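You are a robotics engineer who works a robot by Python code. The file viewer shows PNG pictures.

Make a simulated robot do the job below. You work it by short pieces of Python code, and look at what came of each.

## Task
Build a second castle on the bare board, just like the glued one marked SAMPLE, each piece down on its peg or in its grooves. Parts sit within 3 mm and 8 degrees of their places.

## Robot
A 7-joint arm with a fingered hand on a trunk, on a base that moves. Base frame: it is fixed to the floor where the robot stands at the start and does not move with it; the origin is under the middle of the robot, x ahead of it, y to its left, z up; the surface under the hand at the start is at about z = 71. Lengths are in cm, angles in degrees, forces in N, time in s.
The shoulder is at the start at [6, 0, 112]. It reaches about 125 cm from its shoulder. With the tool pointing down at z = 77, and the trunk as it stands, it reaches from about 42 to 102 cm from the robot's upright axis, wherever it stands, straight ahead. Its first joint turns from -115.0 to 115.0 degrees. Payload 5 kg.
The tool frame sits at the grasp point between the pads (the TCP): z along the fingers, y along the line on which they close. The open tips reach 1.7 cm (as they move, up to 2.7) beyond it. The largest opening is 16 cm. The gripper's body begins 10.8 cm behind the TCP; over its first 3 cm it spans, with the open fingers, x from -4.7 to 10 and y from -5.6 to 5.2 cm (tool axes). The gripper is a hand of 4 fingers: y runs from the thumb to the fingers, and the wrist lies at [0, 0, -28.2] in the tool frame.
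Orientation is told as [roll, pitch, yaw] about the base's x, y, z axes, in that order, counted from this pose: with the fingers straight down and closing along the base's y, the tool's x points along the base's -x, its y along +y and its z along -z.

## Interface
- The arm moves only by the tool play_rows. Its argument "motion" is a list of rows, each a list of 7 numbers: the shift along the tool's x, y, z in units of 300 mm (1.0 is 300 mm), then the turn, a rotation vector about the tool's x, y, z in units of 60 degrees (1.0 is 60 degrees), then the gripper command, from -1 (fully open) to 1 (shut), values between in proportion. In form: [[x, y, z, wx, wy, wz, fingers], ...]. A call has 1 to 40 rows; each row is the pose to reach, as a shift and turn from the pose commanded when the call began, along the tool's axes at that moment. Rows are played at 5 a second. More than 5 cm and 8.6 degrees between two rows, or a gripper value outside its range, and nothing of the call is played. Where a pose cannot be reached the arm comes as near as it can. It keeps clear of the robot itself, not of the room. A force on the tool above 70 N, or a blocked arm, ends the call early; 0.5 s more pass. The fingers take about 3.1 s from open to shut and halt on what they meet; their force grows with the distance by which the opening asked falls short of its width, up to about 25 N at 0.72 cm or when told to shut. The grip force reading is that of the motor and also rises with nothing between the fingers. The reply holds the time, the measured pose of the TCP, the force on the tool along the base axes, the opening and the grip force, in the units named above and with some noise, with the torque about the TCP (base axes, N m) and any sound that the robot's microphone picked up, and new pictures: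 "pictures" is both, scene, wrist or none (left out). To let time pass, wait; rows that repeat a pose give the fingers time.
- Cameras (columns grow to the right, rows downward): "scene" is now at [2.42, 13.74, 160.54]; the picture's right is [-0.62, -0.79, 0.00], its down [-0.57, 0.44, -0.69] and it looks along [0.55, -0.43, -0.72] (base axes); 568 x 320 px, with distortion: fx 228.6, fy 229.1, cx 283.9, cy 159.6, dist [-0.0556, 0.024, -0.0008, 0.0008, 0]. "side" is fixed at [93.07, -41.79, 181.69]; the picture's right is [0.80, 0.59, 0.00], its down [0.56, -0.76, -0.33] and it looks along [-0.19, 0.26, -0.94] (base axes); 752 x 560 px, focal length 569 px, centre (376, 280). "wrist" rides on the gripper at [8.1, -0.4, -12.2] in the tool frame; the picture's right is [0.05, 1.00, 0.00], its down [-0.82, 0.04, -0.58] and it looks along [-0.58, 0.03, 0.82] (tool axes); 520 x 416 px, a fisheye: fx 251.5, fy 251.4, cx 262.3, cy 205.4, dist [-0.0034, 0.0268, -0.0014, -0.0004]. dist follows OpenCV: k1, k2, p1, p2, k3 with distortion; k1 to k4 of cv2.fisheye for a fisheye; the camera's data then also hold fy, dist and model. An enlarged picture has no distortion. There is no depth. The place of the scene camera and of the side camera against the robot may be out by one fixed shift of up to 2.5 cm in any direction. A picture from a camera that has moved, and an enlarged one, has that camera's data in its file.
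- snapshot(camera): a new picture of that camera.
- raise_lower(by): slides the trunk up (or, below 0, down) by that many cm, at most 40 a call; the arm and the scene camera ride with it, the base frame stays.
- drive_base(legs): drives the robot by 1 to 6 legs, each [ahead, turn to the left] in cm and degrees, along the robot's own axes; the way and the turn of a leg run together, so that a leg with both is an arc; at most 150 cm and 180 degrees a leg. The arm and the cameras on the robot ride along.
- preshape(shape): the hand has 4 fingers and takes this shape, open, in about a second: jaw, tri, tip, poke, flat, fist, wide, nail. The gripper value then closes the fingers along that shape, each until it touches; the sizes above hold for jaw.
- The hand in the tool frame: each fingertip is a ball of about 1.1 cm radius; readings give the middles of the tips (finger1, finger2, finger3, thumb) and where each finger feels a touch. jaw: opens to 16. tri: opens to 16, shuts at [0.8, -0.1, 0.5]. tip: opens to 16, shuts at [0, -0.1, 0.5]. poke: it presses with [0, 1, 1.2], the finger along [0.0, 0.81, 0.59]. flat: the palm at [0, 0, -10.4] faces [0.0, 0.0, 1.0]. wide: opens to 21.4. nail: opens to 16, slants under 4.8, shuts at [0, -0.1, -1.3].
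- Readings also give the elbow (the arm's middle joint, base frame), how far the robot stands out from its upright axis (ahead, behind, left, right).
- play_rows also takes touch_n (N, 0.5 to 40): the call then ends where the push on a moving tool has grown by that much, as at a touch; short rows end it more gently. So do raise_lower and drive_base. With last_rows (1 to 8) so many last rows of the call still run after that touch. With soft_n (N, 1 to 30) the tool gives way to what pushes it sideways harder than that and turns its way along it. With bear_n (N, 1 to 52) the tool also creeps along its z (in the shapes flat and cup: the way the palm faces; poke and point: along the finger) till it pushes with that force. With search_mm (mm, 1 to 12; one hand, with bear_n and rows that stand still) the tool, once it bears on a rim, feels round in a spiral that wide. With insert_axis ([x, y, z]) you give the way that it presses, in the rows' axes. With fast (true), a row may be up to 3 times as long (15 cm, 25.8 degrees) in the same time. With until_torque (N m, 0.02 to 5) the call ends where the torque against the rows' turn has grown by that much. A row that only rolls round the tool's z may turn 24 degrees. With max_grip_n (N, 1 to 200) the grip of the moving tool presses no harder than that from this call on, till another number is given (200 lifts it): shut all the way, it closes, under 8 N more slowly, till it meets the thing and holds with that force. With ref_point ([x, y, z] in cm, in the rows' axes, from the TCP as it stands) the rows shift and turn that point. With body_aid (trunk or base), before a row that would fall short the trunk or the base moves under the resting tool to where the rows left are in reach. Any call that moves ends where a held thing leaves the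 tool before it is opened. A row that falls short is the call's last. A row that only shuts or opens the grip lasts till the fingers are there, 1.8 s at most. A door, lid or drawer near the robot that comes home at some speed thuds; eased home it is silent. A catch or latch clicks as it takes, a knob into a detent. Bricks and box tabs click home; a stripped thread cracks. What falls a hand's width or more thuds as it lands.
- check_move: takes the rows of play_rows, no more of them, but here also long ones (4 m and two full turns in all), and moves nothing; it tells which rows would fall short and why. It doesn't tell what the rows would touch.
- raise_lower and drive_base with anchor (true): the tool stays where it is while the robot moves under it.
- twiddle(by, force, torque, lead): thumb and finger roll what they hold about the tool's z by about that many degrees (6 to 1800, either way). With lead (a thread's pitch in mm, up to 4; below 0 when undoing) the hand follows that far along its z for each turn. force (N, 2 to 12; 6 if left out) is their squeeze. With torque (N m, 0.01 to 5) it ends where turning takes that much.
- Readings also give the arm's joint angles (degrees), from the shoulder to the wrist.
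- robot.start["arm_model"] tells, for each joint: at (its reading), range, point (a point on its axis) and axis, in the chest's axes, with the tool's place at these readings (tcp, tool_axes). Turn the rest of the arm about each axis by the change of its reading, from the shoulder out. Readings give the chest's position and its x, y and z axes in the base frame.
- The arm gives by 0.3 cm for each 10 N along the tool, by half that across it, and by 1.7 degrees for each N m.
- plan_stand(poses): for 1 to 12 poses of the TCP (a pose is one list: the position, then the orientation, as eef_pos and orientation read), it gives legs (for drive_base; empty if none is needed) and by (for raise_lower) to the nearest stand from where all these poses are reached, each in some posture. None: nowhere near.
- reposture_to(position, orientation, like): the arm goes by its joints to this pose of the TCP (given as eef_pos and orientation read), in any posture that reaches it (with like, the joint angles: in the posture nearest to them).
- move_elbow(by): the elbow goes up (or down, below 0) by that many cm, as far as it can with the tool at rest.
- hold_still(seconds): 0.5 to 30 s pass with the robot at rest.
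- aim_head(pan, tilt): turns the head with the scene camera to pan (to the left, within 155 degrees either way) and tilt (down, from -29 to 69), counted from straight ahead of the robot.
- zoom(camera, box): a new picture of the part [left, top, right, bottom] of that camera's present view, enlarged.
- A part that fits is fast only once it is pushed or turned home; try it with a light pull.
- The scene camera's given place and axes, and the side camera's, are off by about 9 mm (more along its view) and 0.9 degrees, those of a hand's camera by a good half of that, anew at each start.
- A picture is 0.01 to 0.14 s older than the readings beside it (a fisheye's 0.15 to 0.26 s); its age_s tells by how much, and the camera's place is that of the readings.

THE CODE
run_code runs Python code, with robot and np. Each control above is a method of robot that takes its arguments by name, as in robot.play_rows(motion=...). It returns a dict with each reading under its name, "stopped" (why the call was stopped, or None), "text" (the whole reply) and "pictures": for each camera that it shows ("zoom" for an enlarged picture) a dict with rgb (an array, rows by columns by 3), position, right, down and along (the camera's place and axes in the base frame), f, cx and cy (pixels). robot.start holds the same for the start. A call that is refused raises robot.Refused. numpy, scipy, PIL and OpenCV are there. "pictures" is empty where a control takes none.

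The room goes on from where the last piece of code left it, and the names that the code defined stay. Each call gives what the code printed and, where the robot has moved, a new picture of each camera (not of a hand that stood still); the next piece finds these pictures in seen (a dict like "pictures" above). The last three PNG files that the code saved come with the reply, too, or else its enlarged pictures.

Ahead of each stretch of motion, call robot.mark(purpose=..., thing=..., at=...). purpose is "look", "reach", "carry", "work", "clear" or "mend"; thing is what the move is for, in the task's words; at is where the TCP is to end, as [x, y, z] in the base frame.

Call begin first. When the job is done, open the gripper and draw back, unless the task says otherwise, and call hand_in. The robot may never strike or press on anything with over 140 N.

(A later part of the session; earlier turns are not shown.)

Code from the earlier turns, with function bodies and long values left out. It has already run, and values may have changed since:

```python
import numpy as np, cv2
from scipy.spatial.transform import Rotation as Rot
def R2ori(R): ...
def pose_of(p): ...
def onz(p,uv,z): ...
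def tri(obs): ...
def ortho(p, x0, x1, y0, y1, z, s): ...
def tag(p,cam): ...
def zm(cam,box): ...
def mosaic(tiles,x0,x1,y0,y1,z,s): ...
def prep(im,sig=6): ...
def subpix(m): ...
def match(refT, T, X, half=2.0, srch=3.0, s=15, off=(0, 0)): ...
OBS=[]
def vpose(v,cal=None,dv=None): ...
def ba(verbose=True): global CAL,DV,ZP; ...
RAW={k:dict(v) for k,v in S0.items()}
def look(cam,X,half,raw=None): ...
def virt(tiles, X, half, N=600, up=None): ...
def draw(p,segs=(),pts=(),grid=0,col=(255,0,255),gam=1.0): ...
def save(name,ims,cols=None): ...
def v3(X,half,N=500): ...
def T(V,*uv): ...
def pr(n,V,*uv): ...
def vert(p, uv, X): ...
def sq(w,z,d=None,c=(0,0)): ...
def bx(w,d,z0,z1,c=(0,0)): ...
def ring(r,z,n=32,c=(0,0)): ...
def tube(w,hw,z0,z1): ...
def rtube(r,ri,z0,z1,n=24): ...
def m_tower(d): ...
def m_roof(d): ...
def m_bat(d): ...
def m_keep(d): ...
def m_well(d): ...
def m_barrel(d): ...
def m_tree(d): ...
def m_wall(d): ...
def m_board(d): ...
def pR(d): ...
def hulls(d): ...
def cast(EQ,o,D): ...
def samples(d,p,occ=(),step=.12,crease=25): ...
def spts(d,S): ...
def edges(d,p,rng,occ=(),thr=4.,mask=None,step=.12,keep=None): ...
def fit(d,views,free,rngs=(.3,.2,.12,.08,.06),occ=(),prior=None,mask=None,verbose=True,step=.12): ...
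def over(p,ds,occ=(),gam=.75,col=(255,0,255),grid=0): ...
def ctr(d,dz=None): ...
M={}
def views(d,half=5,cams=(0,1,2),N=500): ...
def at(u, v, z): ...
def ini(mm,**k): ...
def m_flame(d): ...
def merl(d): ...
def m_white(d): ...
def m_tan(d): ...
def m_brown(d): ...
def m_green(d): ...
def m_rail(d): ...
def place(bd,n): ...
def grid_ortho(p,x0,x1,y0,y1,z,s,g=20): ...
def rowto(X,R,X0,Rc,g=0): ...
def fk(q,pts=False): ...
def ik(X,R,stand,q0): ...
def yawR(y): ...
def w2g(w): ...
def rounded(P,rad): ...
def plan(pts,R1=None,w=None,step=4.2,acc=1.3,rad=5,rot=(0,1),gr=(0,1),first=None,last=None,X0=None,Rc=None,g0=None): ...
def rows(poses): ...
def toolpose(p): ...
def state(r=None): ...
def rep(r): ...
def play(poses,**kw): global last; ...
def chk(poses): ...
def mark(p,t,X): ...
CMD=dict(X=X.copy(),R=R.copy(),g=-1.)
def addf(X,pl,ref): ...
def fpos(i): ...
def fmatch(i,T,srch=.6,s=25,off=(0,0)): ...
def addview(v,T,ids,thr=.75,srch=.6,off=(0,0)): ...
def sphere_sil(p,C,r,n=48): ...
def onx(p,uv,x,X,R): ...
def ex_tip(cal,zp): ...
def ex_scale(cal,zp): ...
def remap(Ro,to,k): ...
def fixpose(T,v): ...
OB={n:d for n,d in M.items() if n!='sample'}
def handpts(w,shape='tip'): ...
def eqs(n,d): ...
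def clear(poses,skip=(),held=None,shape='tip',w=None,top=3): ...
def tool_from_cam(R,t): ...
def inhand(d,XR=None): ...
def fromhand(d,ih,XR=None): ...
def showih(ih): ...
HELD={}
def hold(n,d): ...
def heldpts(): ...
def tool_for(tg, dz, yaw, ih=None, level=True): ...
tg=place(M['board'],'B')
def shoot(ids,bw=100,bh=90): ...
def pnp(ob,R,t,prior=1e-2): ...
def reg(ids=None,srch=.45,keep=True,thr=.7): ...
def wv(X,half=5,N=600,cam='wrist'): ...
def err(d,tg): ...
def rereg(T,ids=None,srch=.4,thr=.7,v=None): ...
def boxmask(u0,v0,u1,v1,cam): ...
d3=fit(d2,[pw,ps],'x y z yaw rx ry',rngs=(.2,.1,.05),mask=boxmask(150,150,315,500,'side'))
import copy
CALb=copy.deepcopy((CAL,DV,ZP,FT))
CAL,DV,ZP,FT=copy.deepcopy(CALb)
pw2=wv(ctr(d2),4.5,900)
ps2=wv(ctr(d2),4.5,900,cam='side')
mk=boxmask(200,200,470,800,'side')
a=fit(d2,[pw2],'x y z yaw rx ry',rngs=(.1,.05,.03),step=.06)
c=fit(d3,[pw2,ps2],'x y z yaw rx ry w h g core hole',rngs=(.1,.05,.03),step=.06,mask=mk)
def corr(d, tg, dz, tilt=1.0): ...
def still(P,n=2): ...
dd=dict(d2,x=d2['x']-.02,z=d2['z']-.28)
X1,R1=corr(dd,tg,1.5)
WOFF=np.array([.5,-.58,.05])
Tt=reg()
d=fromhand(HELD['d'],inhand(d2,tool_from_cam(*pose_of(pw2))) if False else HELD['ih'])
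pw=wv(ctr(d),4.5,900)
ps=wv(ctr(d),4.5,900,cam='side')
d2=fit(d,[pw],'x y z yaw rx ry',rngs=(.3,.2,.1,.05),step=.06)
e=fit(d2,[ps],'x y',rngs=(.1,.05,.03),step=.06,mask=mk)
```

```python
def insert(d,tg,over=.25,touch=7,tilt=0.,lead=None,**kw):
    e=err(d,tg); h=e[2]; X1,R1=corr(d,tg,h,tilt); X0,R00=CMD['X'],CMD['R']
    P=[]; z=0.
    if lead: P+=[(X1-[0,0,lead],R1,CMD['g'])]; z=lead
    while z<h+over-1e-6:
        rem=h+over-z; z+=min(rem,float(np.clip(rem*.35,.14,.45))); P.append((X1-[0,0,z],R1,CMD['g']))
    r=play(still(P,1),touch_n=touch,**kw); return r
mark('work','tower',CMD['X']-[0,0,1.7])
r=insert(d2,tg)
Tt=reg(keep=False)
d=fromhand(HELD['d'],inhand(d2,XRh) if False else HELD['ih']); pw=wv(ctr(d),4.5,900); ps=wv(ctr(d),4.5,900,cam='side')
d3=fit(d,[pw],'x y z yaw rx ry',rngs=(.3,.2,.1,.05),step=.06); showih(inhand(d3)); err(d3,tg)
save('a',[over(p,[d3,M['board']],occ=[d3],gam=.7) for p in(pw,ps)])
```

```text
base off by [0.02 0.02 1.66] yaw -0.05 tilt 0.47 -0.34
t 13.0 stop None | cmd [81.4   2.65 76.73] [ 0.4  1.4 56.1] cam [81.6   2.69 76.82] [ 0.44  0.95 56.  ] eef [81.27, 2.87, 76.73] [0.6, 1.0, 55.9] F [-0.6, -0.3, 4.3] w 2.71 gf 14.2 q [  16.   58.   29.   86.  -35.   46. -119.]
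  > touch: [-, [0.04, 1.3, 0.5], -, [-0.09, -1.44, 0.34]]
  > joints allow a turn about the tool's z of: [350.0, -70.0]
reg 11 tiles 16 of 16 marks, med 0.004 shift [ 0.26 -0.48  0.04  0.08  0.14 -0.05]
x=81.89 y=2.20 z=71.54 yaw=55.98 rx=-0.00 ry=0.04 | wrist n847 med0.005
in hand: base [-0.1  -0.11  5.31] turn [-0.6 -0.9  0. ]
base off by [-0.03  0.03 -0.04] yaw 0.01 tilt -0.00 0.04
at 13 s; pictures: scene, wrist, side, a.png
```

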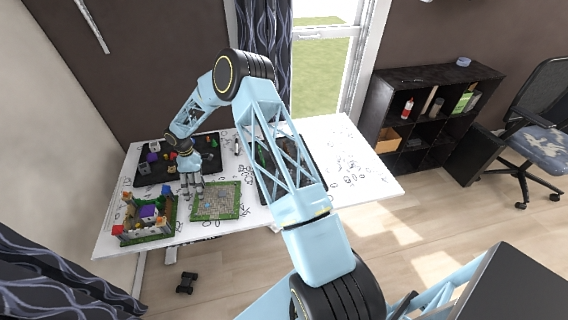

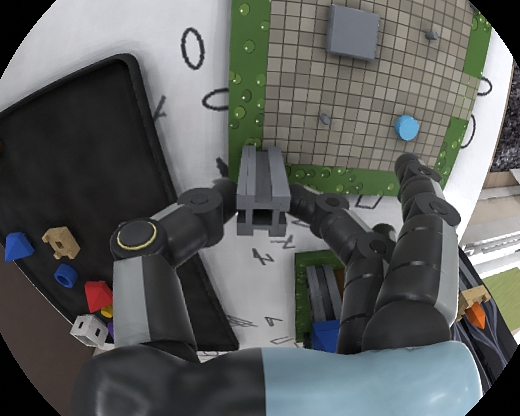

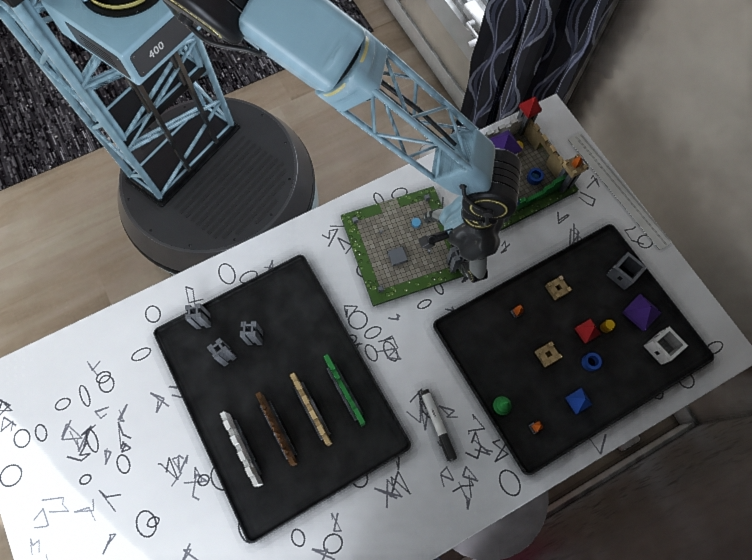

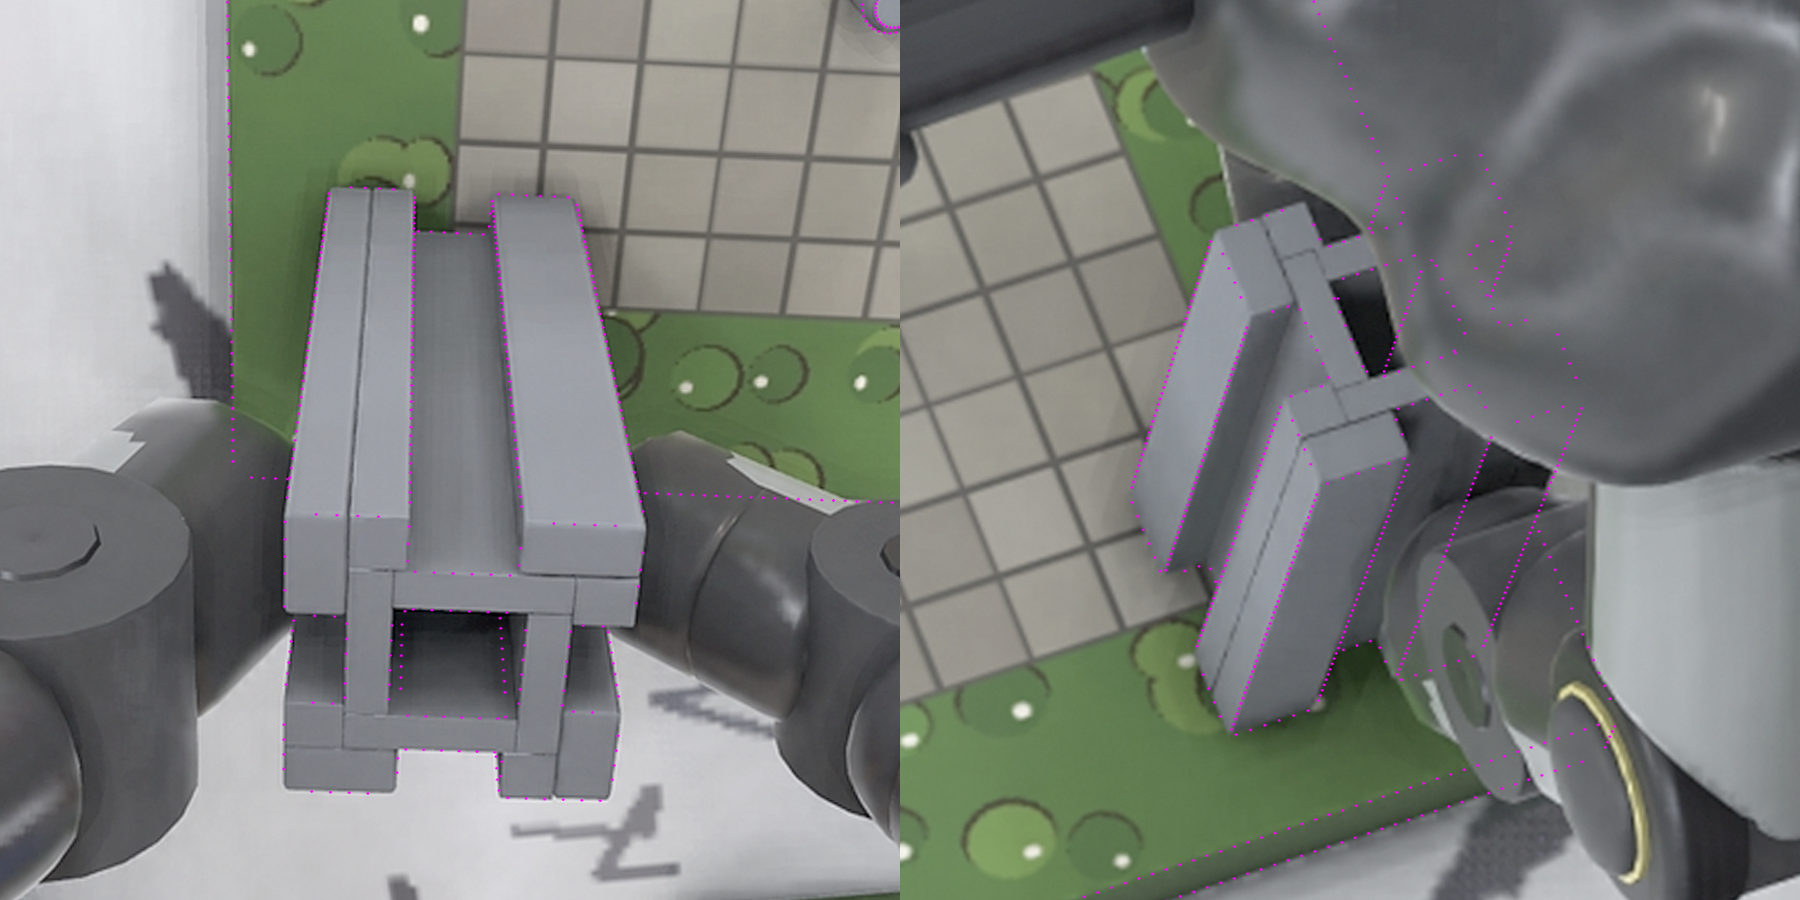

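```python
OFFD=[(np.array([69.84,-18.04,98.27]),0.,np.array([0,0,0.])),(np.array([56.47,-19.65,76.39]),-3.9,np.array([-.05,0.,-.08]))]
def note_off():
    Xa,Ra=tool_from_cam(*pose_of(RAW['wrist'])); OFFD.append((CMD['X'].copy(),R2ori(CMD['R'])[2],Xa-CMD['X'])); print('offset',(Xa-CMD['X']).round(2),'turn',np.degrees(Rot.from_matrix(Ra@CMD['R'].T).as_rotvec()).round(2))
OFFD.append((np.array([81.42,2.67,78.64]),56.,np.array([.44,-.5,-.03])))
def kern(a,ya,b,yb):
    c=np.cos(np.radians(ya-yb)); d=np.linalg.norm((a-b)*[1,1,.7])
    return .5**2+.3**2*c+.4**2*np.exp(-.5*(d/35)**2)+.2**2*np.exp(-.5*(d/25)**2)*np.exp(2*(c-1))
def off(X,yw):
    K=np.array([[kern(a[0],a[1],b[0],b[1]) for b in OFFD] for a in OFFD])+.06**2*np.eye(len(OFFD))
    k=np.array([kern(X,yw,b[0],b[1]) for b in OFFD]); return k@np.linalg.solve(K,np.array([b[2] for b in OFFD]))
def tocmd(X,R): return np.array(X)-off(np.array(X),R2ori(R)[2])
def world(P): return [(X+off(X,R2ori(R)[2]),R,g) for X,R,g in P]
def let_go(name,d,thing,w,rise,n=2,side=(0,0,0)):
    OB[name]=dict(d); PLACED[name]=dict(d); X0=CMD['X']; HELD.clear()
    P=[(X0,CMD['R'],w2g(w))]*n; P+=plan([X0+[0,0,rise]+np.array(side)],g0=w2g(w),acc=1.6,first=.7,last=2.0)
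    print('clear',clear(world(P[n:]))); mark('clear',thing,P[-1][0]); return play(P)
PLACED={}
def gpose(d,yaw,h): 
    R=yawR(yaw); return np.array([d['x'],d['y'],d['z']+h+.45])+R@[0,.1,0],R
def reach(n,thing,yaw,h,hov,w,via=(),top=None,go=True,rot=(.05,.9),shape='tip',rad=5):
    G,R=gpose(M[n],yaw,h); H=tocmd(G+[0,0,hov],R); top=H[2]+2.5 if top is None else top
    P=still(plan(list(via)+[[H[0],H[1],top],H],R,w=w,gr=(0,.4),rot=rot,rad=rad),1)
    c=clear(world(P),shape=shape); k=chk(P); print(len(P),k,c,'at grasp',clear([(G,R,w2g(w))],skip=[n],shape=shape))
    if go and c[0][1]>.4 and k.startswith('every'):
        mark('reach',thing,G); return play(P)
    print('NOT PLAYED')
def seepart(n,half=5,free='x y z yaw',N=800,rng=(.5,.35,.2,.1,.05),mask=None):
    # the part as the hand camera sees it; the camera's place is then set from it
    global WOFF
    raw=RAW['wrist']; raw.pop('R',None); raw.pop('t',None)
    Xr,Rr=tool_from_cam(*pose_of(raw)); Xe=CMD['X']+off(CMD['X'],R2ori(CMD['R'])[2])
    R,t=pose_of(raw); raw['R'],raw['t']=R,t+Xe-Xr
    d=dict(M[n]); p=wv(ctr(d),half,N); occ=[OB['rail_'+n]] if 'rail_'+n in OB else []
    e=fit(d,[p],' '.join(k for k in free.split() if k in('x','y')),rngs=rng[:2],verbose=False,occ=occ,mask=mask)
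    e=fit(e,[p],free,rngs=rng[1:],occ=occ,mask=mask)
    sh=np.array([d[k]-e[k] for k in 'xyz']); print('shift',sh.round(2),'yaw',round(d.get('yaw',0)-e.get('yaw',0),2))
    raw['t']=raw['t']+sh; WOFF=raw['t']-t; note_off()
    return over(p,e,occ=occ),e
let_go('B',d3,'tower',4.6,4.0)
reach('t2','tower',M['t2']['yaw'],5.0,4.2,4.6,via=[CMD['X']+[-2,-3,2]])
im,e=seepart('t2'); save('a',[im])
```

```text
clear [('B', 0.83), ('board', 3.7), ('tray', 4.96)]
t 16.4 stop None | cmd [81.4   2.65 80.73] [ 0.4  1.4 56.1] cam [81.39  2.6  80.48] [ 0.32  1.45 55.88] eef [81.35, 2.82, 80.44] [0.4, 1.5, 56.0] F [-0.4, 0.0, 0.2] w 4.62 gf 0.0 q [  17.   56.   30.   86.  -34.   49. -120.]
  > joints allow a turn about the tool's z of: [350.0, -70.0]
15 every row is in reach [('t2', 0.95), ('B', 0.95), ('t3', 1.78)] at grasp [('t3', 1.21), ('tray', 3.75), ('t4', 5.05)]
t 19.9 stop None | cmd [ 59.01 -33.37  80.6 ] [ 0.   0.  37.9] cam [ 59.   -33.26  80.45] [-0.27 -0.28 37.85] eef [58.83, -33.21, 80.32] [-0.2, -0.1, 37.8] F [-0.1, -0.3, 0.1] w 4.62 gf 0.1 q [  52.   44.   25.  110.  -33.   33. -133.]
  > joints allow a turn about the tool's z of: [360.0, -60.0]
x=59.06 y=-33.21 z=70.91 yaw=37.84 | wrist n406 med0.006
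shift [ 0.08 -0.36 -0.01] yaw 0.04
offset [ 0.15 -0.47 -0.07] turn [-0.04 -0.38 -0.03]
at 20 s; pictures: scene, wrist, side, a.png
```

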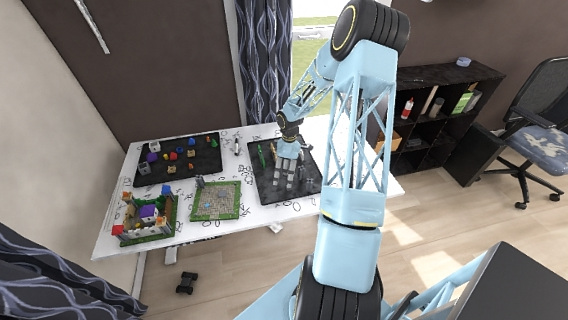

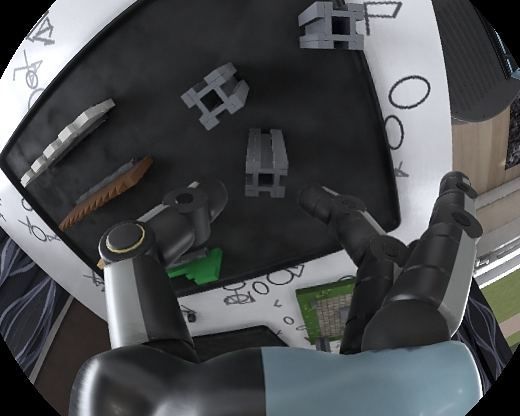

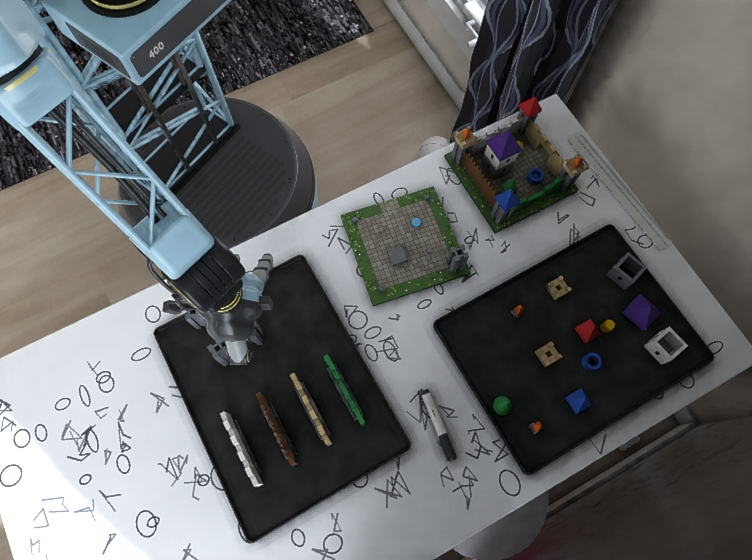

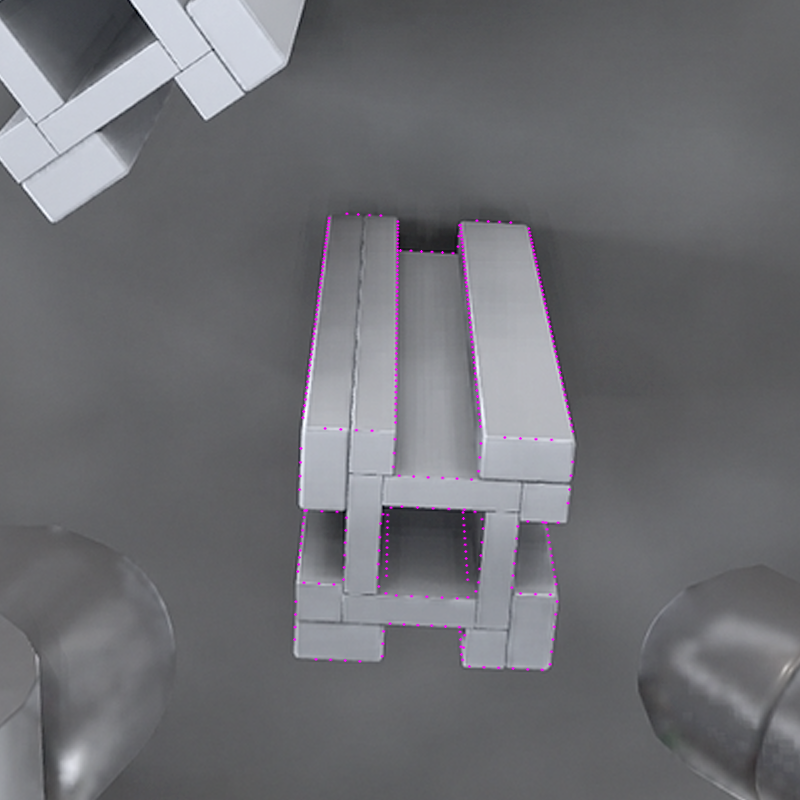

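```python
def grasp(n,thing,h,w,wpart,N=14,yaw=None,half=5,free='x y z yaw rx ry',shape='tip',dx=0.,mask=None):
    d=M[n]; Xa,Ra=tool_from_cam(*pose_of(RAW['wrist'])); yw=R2ori(Ra)[2]
    if yaw is None: yaw=yw if d.get('sym',90)==0 else d['yaw']+90*round((yw-d['yaw'])/90)
    G,R=gpose(d,yaw,h); G=G+R@[dx,0,0]; Gc=CMD['X']+G-Xa; Rc=yawR(R2ori(CMD['R'])[2]+yaw-yw); dz=CMD['X'][2]-Gc[2]
    P=plan([Gc+[0,0,dz*.6],Gc],Rc,w=w,rad=1.5,gr=(0,.3),acc=1.0,last=.3)
    print('way down',clear([(X+Xa-CMD['X'],R_,g) for X,R_,g in P],shape=shape))
    P+=[(Gc,Rc,w2g(x)) for x in(max(wpart+.5,(w+wpart)/2-.3),max(0,wpart-1.2))]
    mark('reach',thing,G); r=play(P,max_grip_n=N)
    raw=RAW['wrist']; R_,t_=pose_of(raw); Xr,_=tool_from_cam(R_,t_); raw['R'],raw['t']=R_,t_+G-Xr
    d=dict(d,rx=0,ry=0,zc=h); p=wv(ctr(d),half,800)
    e=fit(d,[p],free,rngs=(.3,.2,.1,.05),mask=mask); hold(n,e); return over(p,e)
def carry(name,thing,yaw,dz,lift,top=None,via=(),go=True,rot=(.1,.9),w=None,shape='tip',level=False,rad=4,mincl=.3,skip=()):
    global tg
    tg=place(M['board'],name); H,Rg=tool_for(tg,dz,yaw,level=level); Hc=tocmd(H,Rg); X0=CMD['X']; top=Hc[2]+3 if top is None else top
    P=still(plan([X0+[0,0,lift]]+list(via)+[[Hc[0],Hc[1],top],Hc],Rg,rad=rad,rot=rot),2)
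    c=clear(world(P[1:]),held=heldpts(),w=w or last['width'],top=4,shape=shape,skip=skip); k=chk(P); print(len(P),k,c,'| seated',clear([(H-[0,0,dz],Rg,0)],w=(w or last['width'])+1.4,shape=shape))
    if go and [v for n_,v in c if n_!='tray'][0]>mincl and k.startswith('every'):
        mark('carry',thing,H-[0,0,dz]); return play(P)
    print('NOT PLAYED')
def measure(half=4.5,free='x y z yaw rx ry',mask=None,occ=(),N=900,show=(),ids=None,rngs=(.3,.2,.1,.05),prior=None,learn=True):
    global WOFF,Tt,pw,ps
    raw=RAW['wrist']; raw.pop('R',None); raw.pop('t',None)
    Xr,Rr=tool_from_cam(*pose_of(raw)); WOFF=CMD['X']+off(CMD['X'],R2ori(CMD['R'])[2])-Xr
    Tt=reg(ids,keep=False,srch=.47); rereg(Tt,ids,srch=.25)
    if learn: note_off()
    d=fromhand(HELD['d'],HELD['ih']); pw=wv(ctr(d),half,N); ps=wv(ctr(d),half,N,cam='side')
    e=fit(d,[pw],free,rngs=rngs,step=.06,mask=mask,occ=occ,prior=prior); HELD['ih']=inhand(e); HELD['d']=e; showih(HELD['ih']); err(e,tg)
    save('a',[cv2.resize(over(p,[e]+list(show),occ=[e]+list(occ),gam=.7),(700,700),interpolation=cv2.INTER_AREA) for p in(pw,ps)]); return e
im=grasp('t2','tower',5.0,4.4,2.7); save('b',[im])
carry('A','tower',56,1.75,5.0)
d2=measure(show=[M['board']])
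```

```text
way down [('t2', 0.65), ('t3', 1.19), ('tray', 3.75)]
t 22.4 stop None | cmd [ 58.93 -33.01  76.41] [ 0.   0.  37.9] cam [ 59.02 -33.11  76.33] [-0.17 -0.23 37.84] eef [58.92, -33.01, 76.11] [-0.2, -0.1, 37.8] F [0.0, -0.3, 0.7] w 2.35 gf 13.5 q [  50.   48.   23.  109.  -35.   30. -130.]
  > mean force: [-0.38, 0.07, 0.13]
  > touch: [-, [-0.03, 1.31, 0.71], -, [0.04, -1.44, 0.35]]
  > joints allow a turn about the tool's z of: [360.0, -60.0]
x=59.05 y=-33.56 z=70.90 yaw=37.43 rx=0.12 ry=-0.15 | wrist n393 med0.004
in hand: base [ 0.07 -0.03  5.44] turn [ 0.2  0.  -0.4]
17 every row is in reach [('board', 0.58), ('t3', 2.31), ('tray', 2.44), ('S_batC', 3.74)] | seated [('board', 3.02), ('S_batC', 3.74), ('S_C', 4.04)]
t 25.9 stop None | cmd [68.26 11.66 78.82] [ 0.   0.  56.4] cam [68.34 11.65 78.68] [-0.05 -0.14 56.46] eef [68.26, 11.72, 78.63] [0.0, -0.1, 56.4] F [0.4, -0.3, 0.2] w 2.5 gf 13.9 q [  10.   47.   27.  108.  -37.   34. -105.]
  > mean force: [-0.04, -0.23, -1.0]
  > touch: [-, [0.02, 1.34, 0.62], -, [0.08, -1.55, 0.39]]
  > joints allow a turn about the tool's z of: [360.0, -90.0]
reg 11 tiles 15 of 15 marks, med 0.003 shift [ 0.33 -0.44  0.1   0.06  0.2  -0.1 ]
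rereg 16 of 16 marks, med 0.004 shift [-0.02  0.   -0.02 -0.01 -0.07  0.01]
offset [ 0.38 -0.44 -0.06] turn [ 0.14  0.01 -0.  ]
x=68.60 y=11.18 z=73.35 yaw=56.20 rx=0.71 ry=-1.45 | wrist n846 med0.006
in hand: base [-0.06 -0.08  5.4 ] turn [-0.9 -1.3 -0.2]
base off by [0.09 0.1  1.77] yaw 0.23 tilt 0.71 -1.45
at 26 s; pictures: scene, wrist, side, b.png, a.png
```

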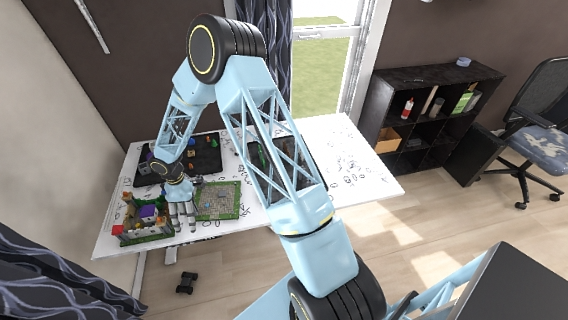

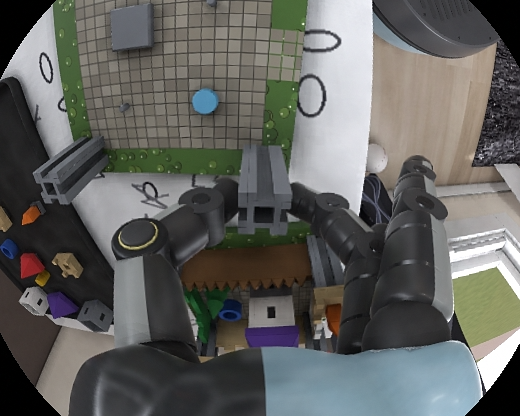

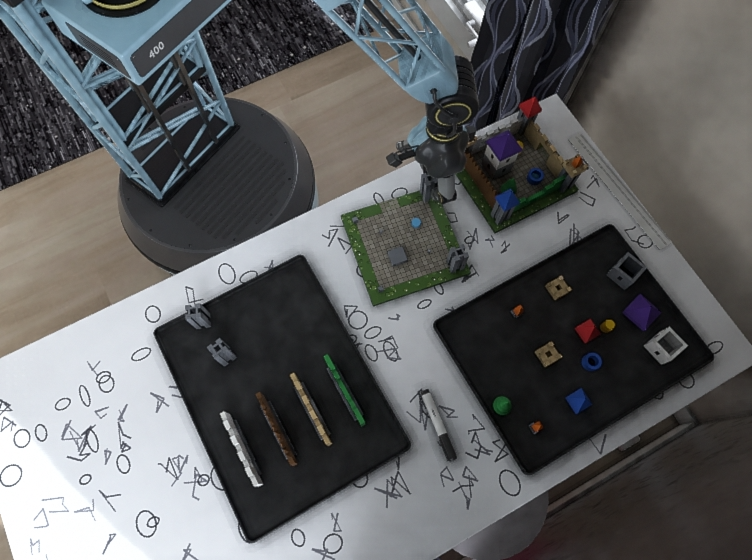

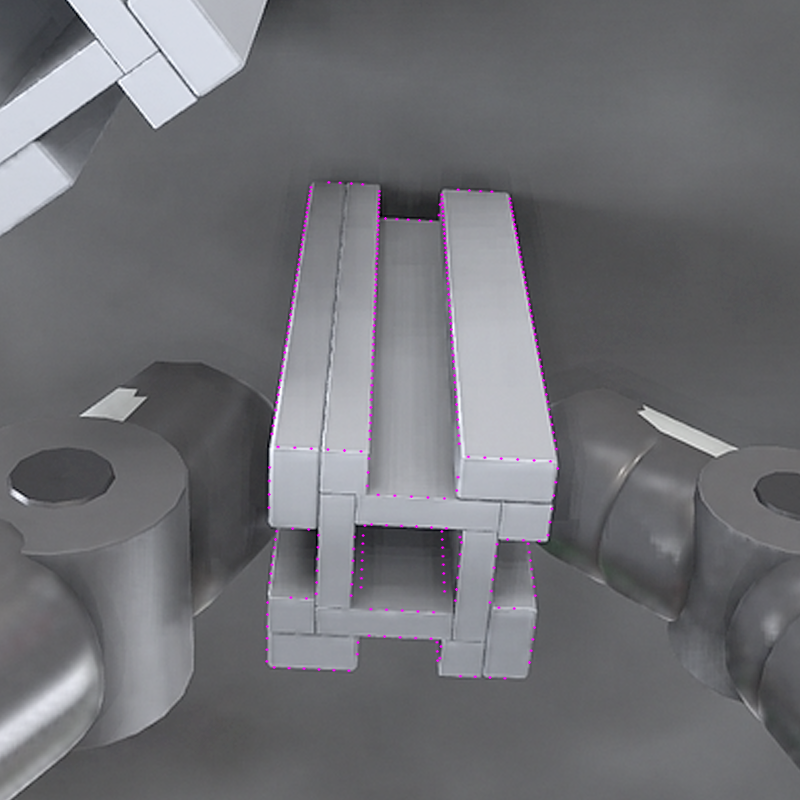

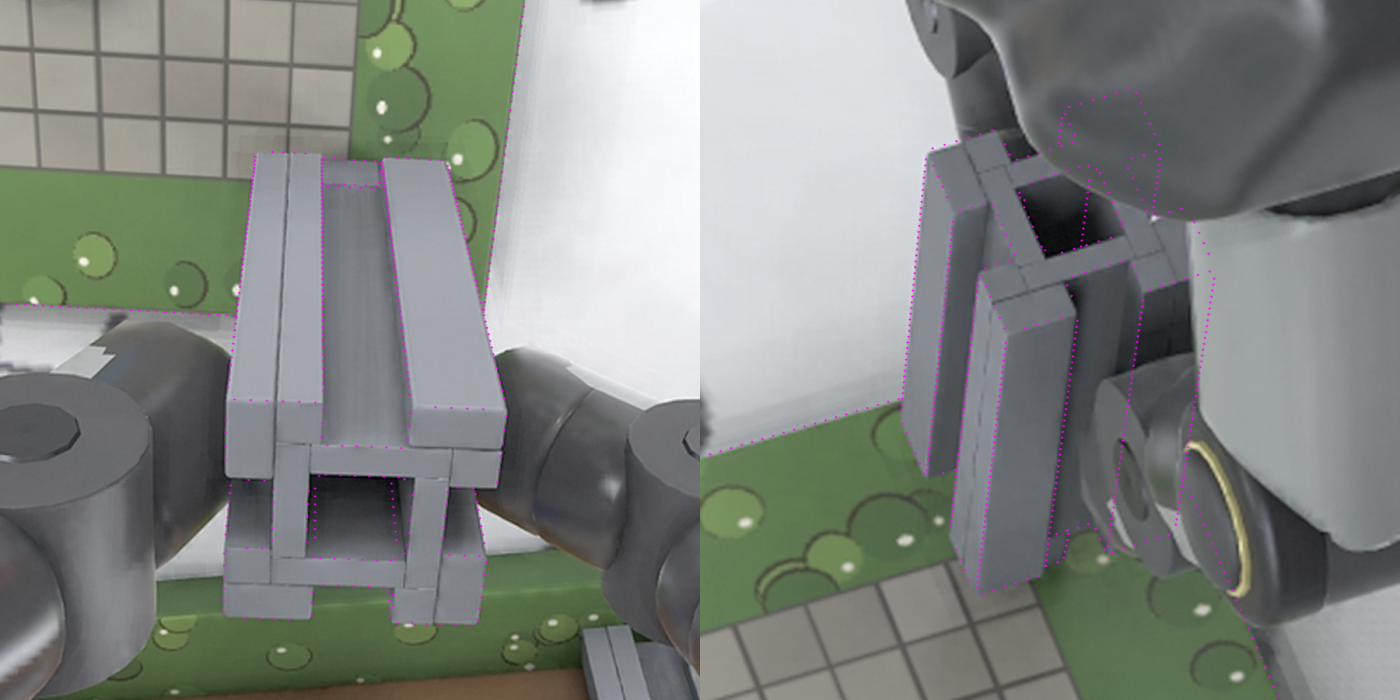

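```python
def insert(d,tg,thing,over=.25,touch=7,tilt=1.,lead=.15,smax=.45,**kw):
    e=err(d,tg); h=e[2]; X1,R1=corr(d,tg,h,tilt)
    P=[(X1-[0,0,lead],R1,CMD['g'])]; z=lead; first=True
    while z<h+over-1e-6:
        rem=h+over-z; z+=min(rem,float(np.clip(rem*.35,.14,.2 if first else smax))); first=False; P.append((X1-[0,0,z],R1,CMD['g']))
    mark('work',thing,X1-[0,0,h]+off(X1,R2ori(R1)[2]))
    return play(still(P,1),touch_n=touch,**kw)
r=insert(d2,tg,'tower')
d3=measure(show=[M['board']],learn=False)
```

```text
base off by [0.09 0.1  1.77] yaw 0.23 tilt 0.71 -1.45
t 28.1 stop None | cmd [68.3  11.63 76.8 ] [ 0.8  1.4 56.2] cam [68.44 11.7  76.77] [ 0.61  1.03 56.35] eef [68.34, 11.83, 76.75] [0.6, 1.1, 56.4] F [-0.3, 0.2, 3.6] w 2.54 gf 14.0 q [   9.   49.   26.  107.  -38.   34. -105.]
  > touch: [-, [0.02, 1.41, 0.61], -, [-0.04, -1.55, 0.31]]
  > joints allow a turn about the tool's z of: [360.0, -90.0]
reg 12 tiles 13 of 13 marks, med 0.003 shift [ 0.31 -0.51  0.15  0.    0.06  0.04]
rereg 14 of 14 marks, med 0.004 shift [-0.   -0.01 -0.    0.04 -0.01  0.  ]
x=68.69 y=11.15 z=71.58 yaw=56.16 rx=-0.02 ry=0.07 | wrist n850 med0.004
in hand: base [-0.03 -0.04  5.34] turn [-0.6 -1.  -0.2]
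base off by [ 0.04  0.01 -0.  ] yaw 0.19 tilt -0.02 0.07
at 28 s; pictures: scene, wrist, side, a.png
```

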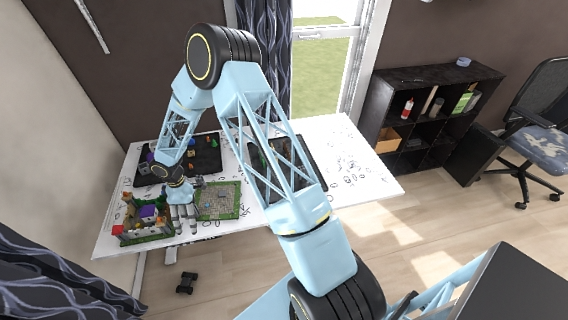

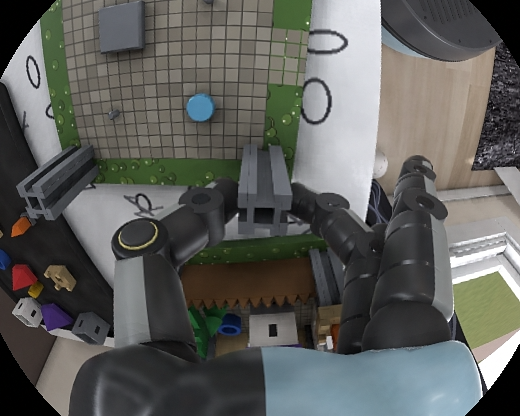

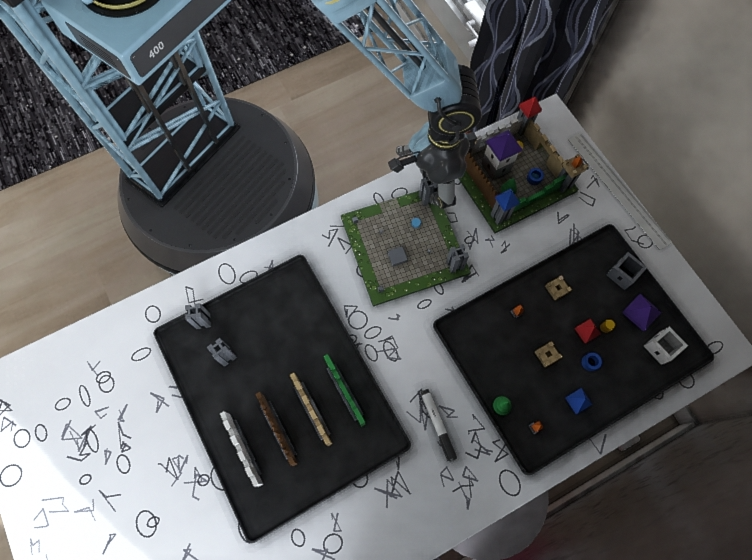

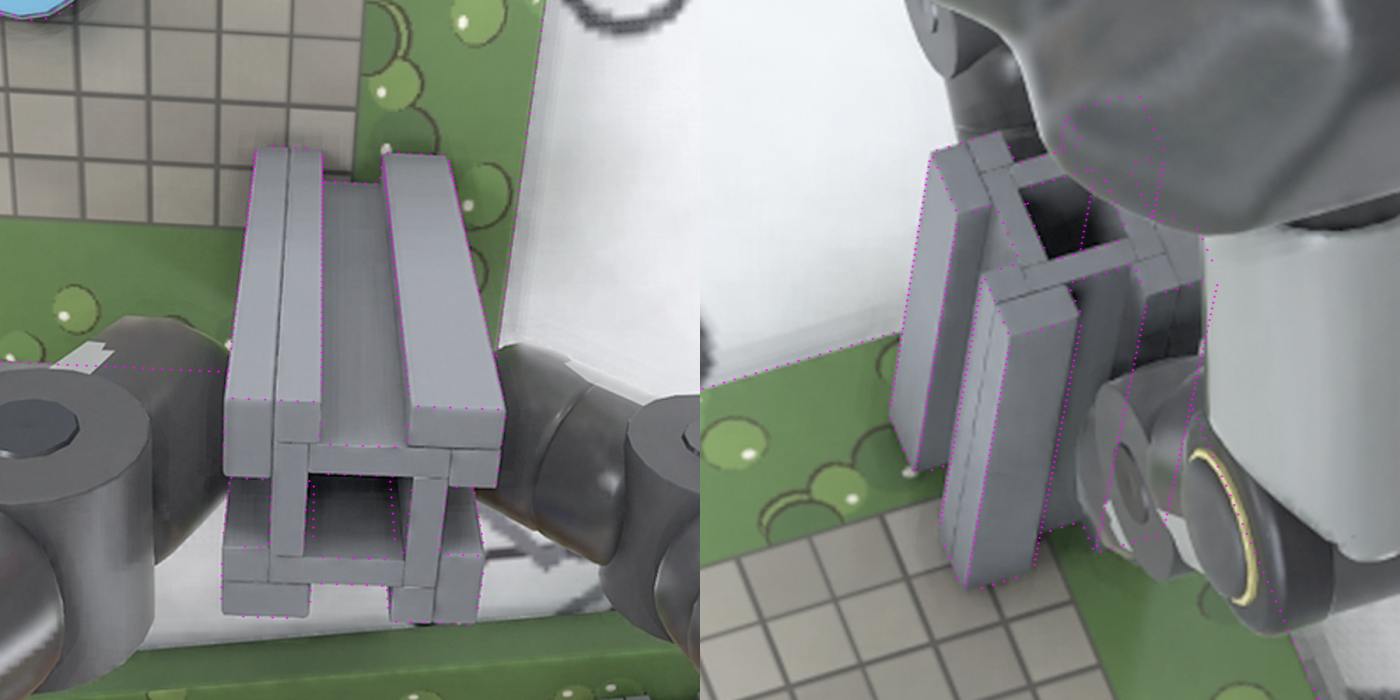

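```python
let_go('A',d3,'tower',4.6,3.8,n=1)
r=reach('t4','tower',M['t4']['yaw'],5.0,4.0,4.6,via=[CMD['X']+[-1.5,-3,2]])
if r: im,e=seepart('t4'); save('a',[im])
```

```text
clear [('A', 0.83), ('board', 3.65), ('S_batC', 3.67)]
t 30.4 stop None | cmd [68.3  11.63 80.6 ] [ 0.8  1.4 56.2] cam [68.32 11.64 80.34] [ 0.52  1.16 56.36] eef [68.35, 11.79, 80.29] [0.6, 1.1, 56.4] F [0.4, 0.3, -0.8] w 4.77 gf 0.0 q [  11.   46.   29.  107.  -36.   37. -106.]
  > joints allow a turn about the tool's z of: [360.0, -90.0]
17 every row is in reach [('A', 0.81), ('t4', 0.9), ('t3', 2.62)] at grasp [('t3', 1.48), ('tray', 3.75)]
t 34.2 stop None | cmd [ 48.44 -36.6   80.43] [ 0.   0.  45.6] cam [ 48.34 -36.52  80.32] [-0.28 -0.17 45.86] eef [48.35, -36.42, 80.22] [-0.3, -0.2, 45.7] F [-1.0, 0.0, 0.6] w 4.77 gf 0.0 q [  62.   40.   26.  120.  -37.   28. -144.]
  > joints allow a turn about the tool's z of: [360.0, -50.0]
x=48.67 y=-37.20 z=70.86 yaw=45.77 | wrist n394 med0.005
shift [0.01 0.01 0.03] yaw -0.14
offset [ 0.18 -0.5  -0.05] turn [-0.08 -0.32  0.23]
at 34 s; pictures: scene, wrist, side, a.png
```

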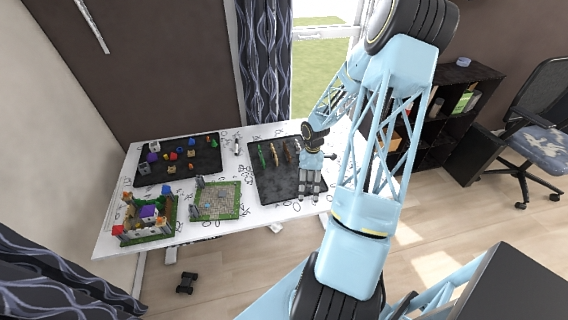

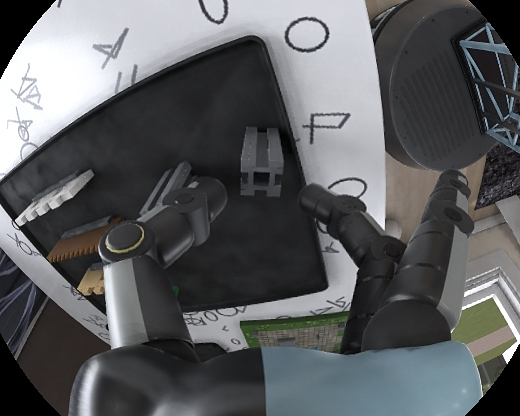

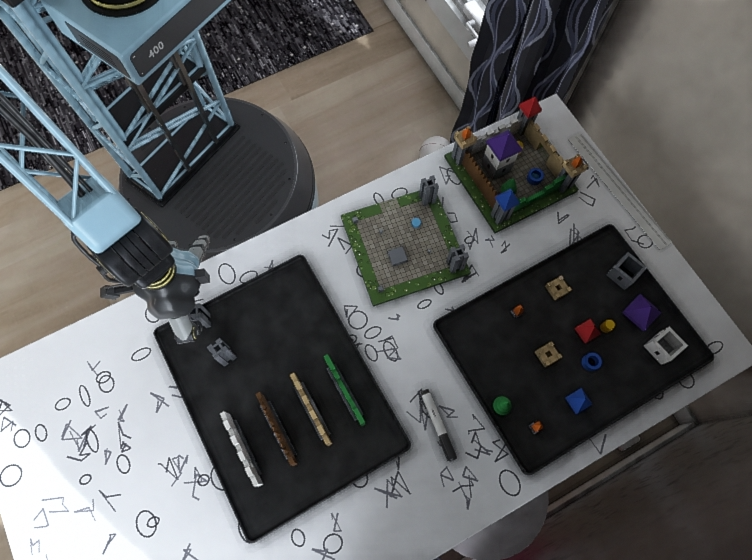

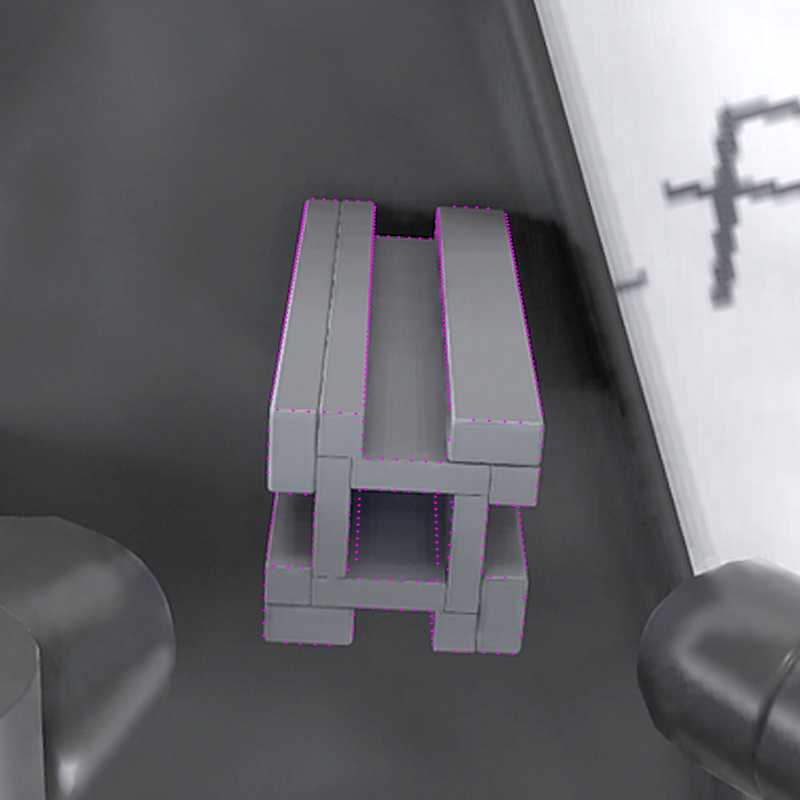

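```python
im=grasp('t4','tower',5.0,4.4,2.7)
r=carry('C','tower',56,1.75,5.0)
if r: d2=measure(show=[M['board']])
```

```text
way down [('t4', 0.8), ('t3', 1.55), ('tray', 3.75)]
t 37.3 stop None | cmd [ 48.43 -36.61  76.4 ] [ 0.   0.  45.4] cam [ 48.46 -36.5   76.23] [-0.25 -0.29 45.46] eef [48.38, -36.47, 76.15] [-0.2, -0.2, 45.3] F [-0.2, -0.1, 0.1] w 2.49 gf 14.1 q [  59.   44.   22.  119.  -40.   24. -141.]
  > mean force: [-0.03, 0.06, 0.2]
  > touch: [-, [-0.01, 1.29, 0.53], -, [0.03, -1.46, 0.39]]
  > joints allow a turn about the tool's z of: [360.0, -50.0]
x=48.55 y=-37.20 z=71.00 yaw=45.88 rx=0.77 ry=-1.03 | wrist n388 med0.004
in hand: base [ 0.02 -0.01  5.34] turn [ 0.  -1.   0.4]
15 every row is in reach [('board', 0.57), ('t3', 1.92), ('tray', 2.42)] | seated [('board', 3.01), ('tray', 4.33)]
t 40.5 stop None | cmd [ 72.61 -10.6   78.72] [ 0.   0.  55.5] cam [ 72.63 -10.28  78.64] [-0.2  -0.09 55.44] eef [72.59, -10.4, 78.47] [0.0, -0.1, 55.5] F [1.2, -0.5, -0.5] w 2.47 gf 13.8 q [  30.   50.   28.  102.  -37.   38. -126.]
  > mean force: [-0.17, -0.34, -0.4]
  > touch: [-, [0.11, 1.29, 0.54], -, [0.0, -1.56, 0.34]]
  > joints allow a turn about the tool's z of: [360.0, -60.0]
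reg 13 tiles 18 of 18 marks, med 0.005 shift [ 0.45 -0.69 -0.1   0.1   0.18  0.  ]
rereg 20 of 20 marks, med 0.004 shift [-0.    0.   -0.    0.   -0.01 -0.  ]
offset [ 0.43 -0.35 -0.18] turn [ 0.06 -0.05 -0.11]
x=72.98 y=-11.02 z=73.17 yaw=55.91 rx=0.96 ry=-1.01 | wrist n841 med0.006
in hand: base [-0.02 -0.02  5.37] turn [-0.3 -1.3  0.5]
base off by [0.12 0.18 1.58] yaw -0.06 tilt 0.96 -1.01
at 40 s; pictures: scene, wrist, side, a.png
```

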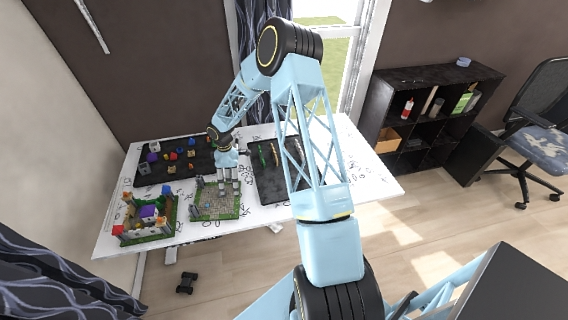

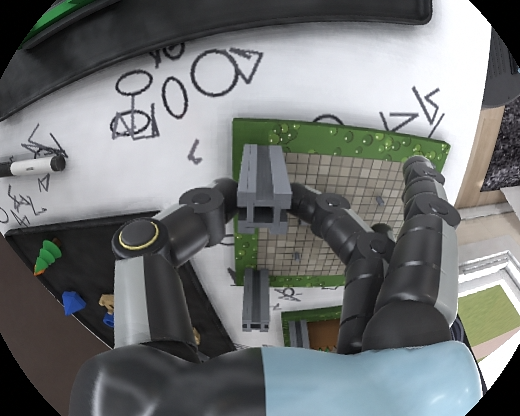

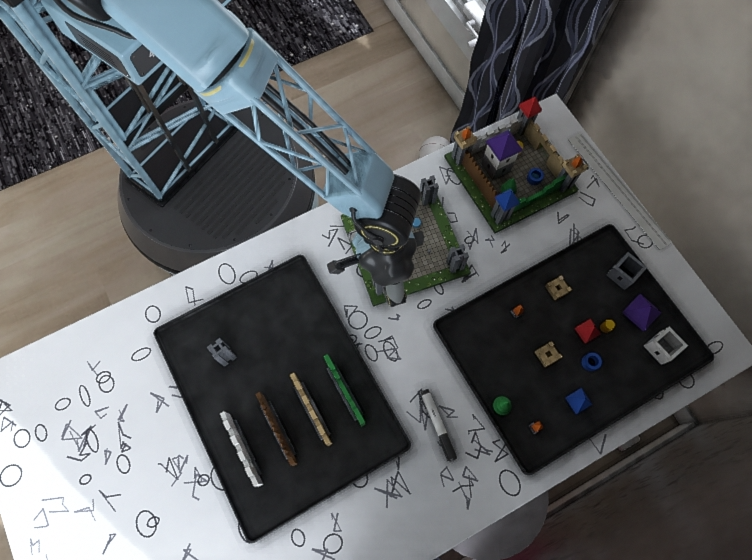

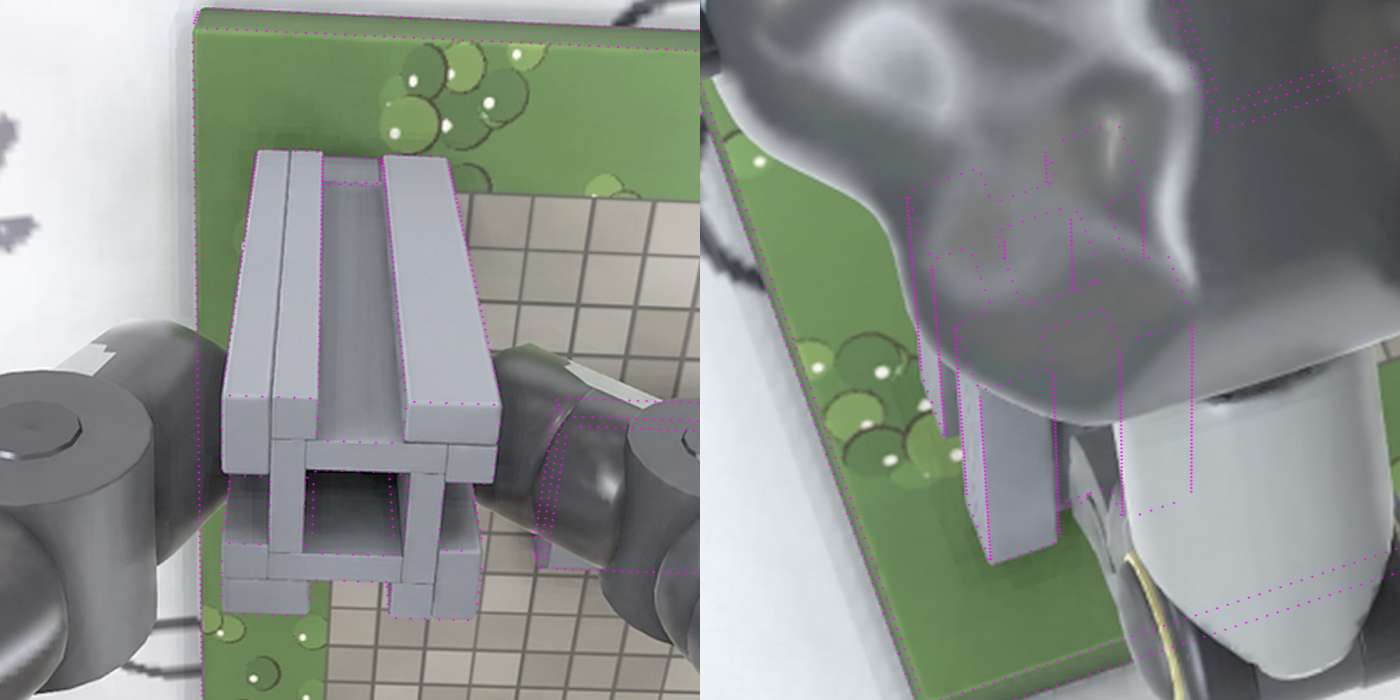

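```python
def seated(d,tg,tol=.12):
    zc=np.array([0,0,d.get('zc',0)]); e=np.array([d['x'],d['y'],d['z']])+zc-pR(d)@zc-[tg['x'],tg['y'],tg['z']]
    ok=abs(e[2])<tol and np.hypot(*e[:2])<.16 and np.hypot(d.get('rx',0),d.get('ry',0))<2; print('seated' if ok else 'NOT SEATED'); return ok
r=insert(d2,tg,'tower',lead=.08)
d3=measure(show=[M['board']],learn=False)
if seated(d3,tg):
    let_go('C',d3,'tower',4.6,3.8,n=1)
    r=reach('t3','tower',M['t3']['yaw'],5.0,4.0,4.6,via=[CMD['X']+[-1.5,-3,2]])
    if r: im,e=seepart('t3'); save('b',[im])
```

```text
base off by [0.12 0.18 1.58] yaw -0.06 tilt 0.96 -1.01
t 42.6 stop None | cmd [ 72.58 -10.69  76.89] [ 0.3  1.4 55.6] cam [ 72.53 -10.58  76.83] [-0.02  1.37 55.49] eef [72.52, -10.47, 76.65] [0.0, 1.4, 55.5] F [0.8, 1.7, 3.1] w 2.47 gf 14.1 q [  28.   52.   27.  101.  -38.   38. -124.]
  > touch: [-, [-0.07, 1.33, 0.51], -, [-0.02, -1.5, 0.45]]
  > joints allow a turn about the tool's z of: [360.0, -60.0]
reg 14 tiles 18 of 18 marks, med 0.007 shift [ 0.48 -0.51  0.08  0.02 -0.01 -0.02]
rereg 20 of 20 marks, med 0.005 shift [ 0.   -0.    0.    0.    0.01  0.  ]
x=72.97 y=-11.16 z=71.56 yaw=55.98 rx=0.16 ry=-0.11 | wrist n844 med0.005
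in hand: base [-0.06  0.01  5.35] turn [-0.  -1.5  0.5]
base off by [ 0.03 -0.03 -0.02] yaw 0.00 tilt 0.16 -0.11
seated
clear [('C', 0.83), ('board', 3.62), ('tray', 4.93)]
t 44.9 stop None | cmd [ 72.58 -10.69  80.69] [ 0.3  1.4 55.6] cam [ 72.69 -10.66  80.56] [ 0.18  1.21 55.56] eef [72.4, -10.55, 80.51] [0.3, 1.4, 55.5] F [0.5, -0.5, 0.2] w 4.67 gf 0.1 q [  30.   49.   29.  101.  -36.   41. -126.]
  > joints allow a turn about the tool's z of: [360.0, -60.0]
15 every row is in reach [('C', 0.78), ('t3', 0.9), ('board', 6.59)] at grasp [('tray', 3.75)]
t 48.1 stop None | cmd [ 57.24 -39.47  80.32] [  0.    0.  -15.3] cam [ 57.16 -39.45  80.15] [ -0.1    0.08 -15.36] eef [57.1, -39.39, 80.06] [-0.1, 0.1, -15.4] F [-0.9, 1.1, 0.5] w 4.64 gf 0.1 q [ 48.  44.  14. 106. -18.  32. -97.]
  > joints allow a turn about the tool's z of: [340.0, -110.0]
x=56.95 y=-39.91 z=70.76 yaw=-15.03 | wrist n406 med0.006
shift [0.13 0.21 0.14] yaw -0.23
offset [-0.    0.08  0.16] turn [-0.07  0.1  -0.09]
at 48 s; pictures: scene, wrist, side, a.png, b.png
```

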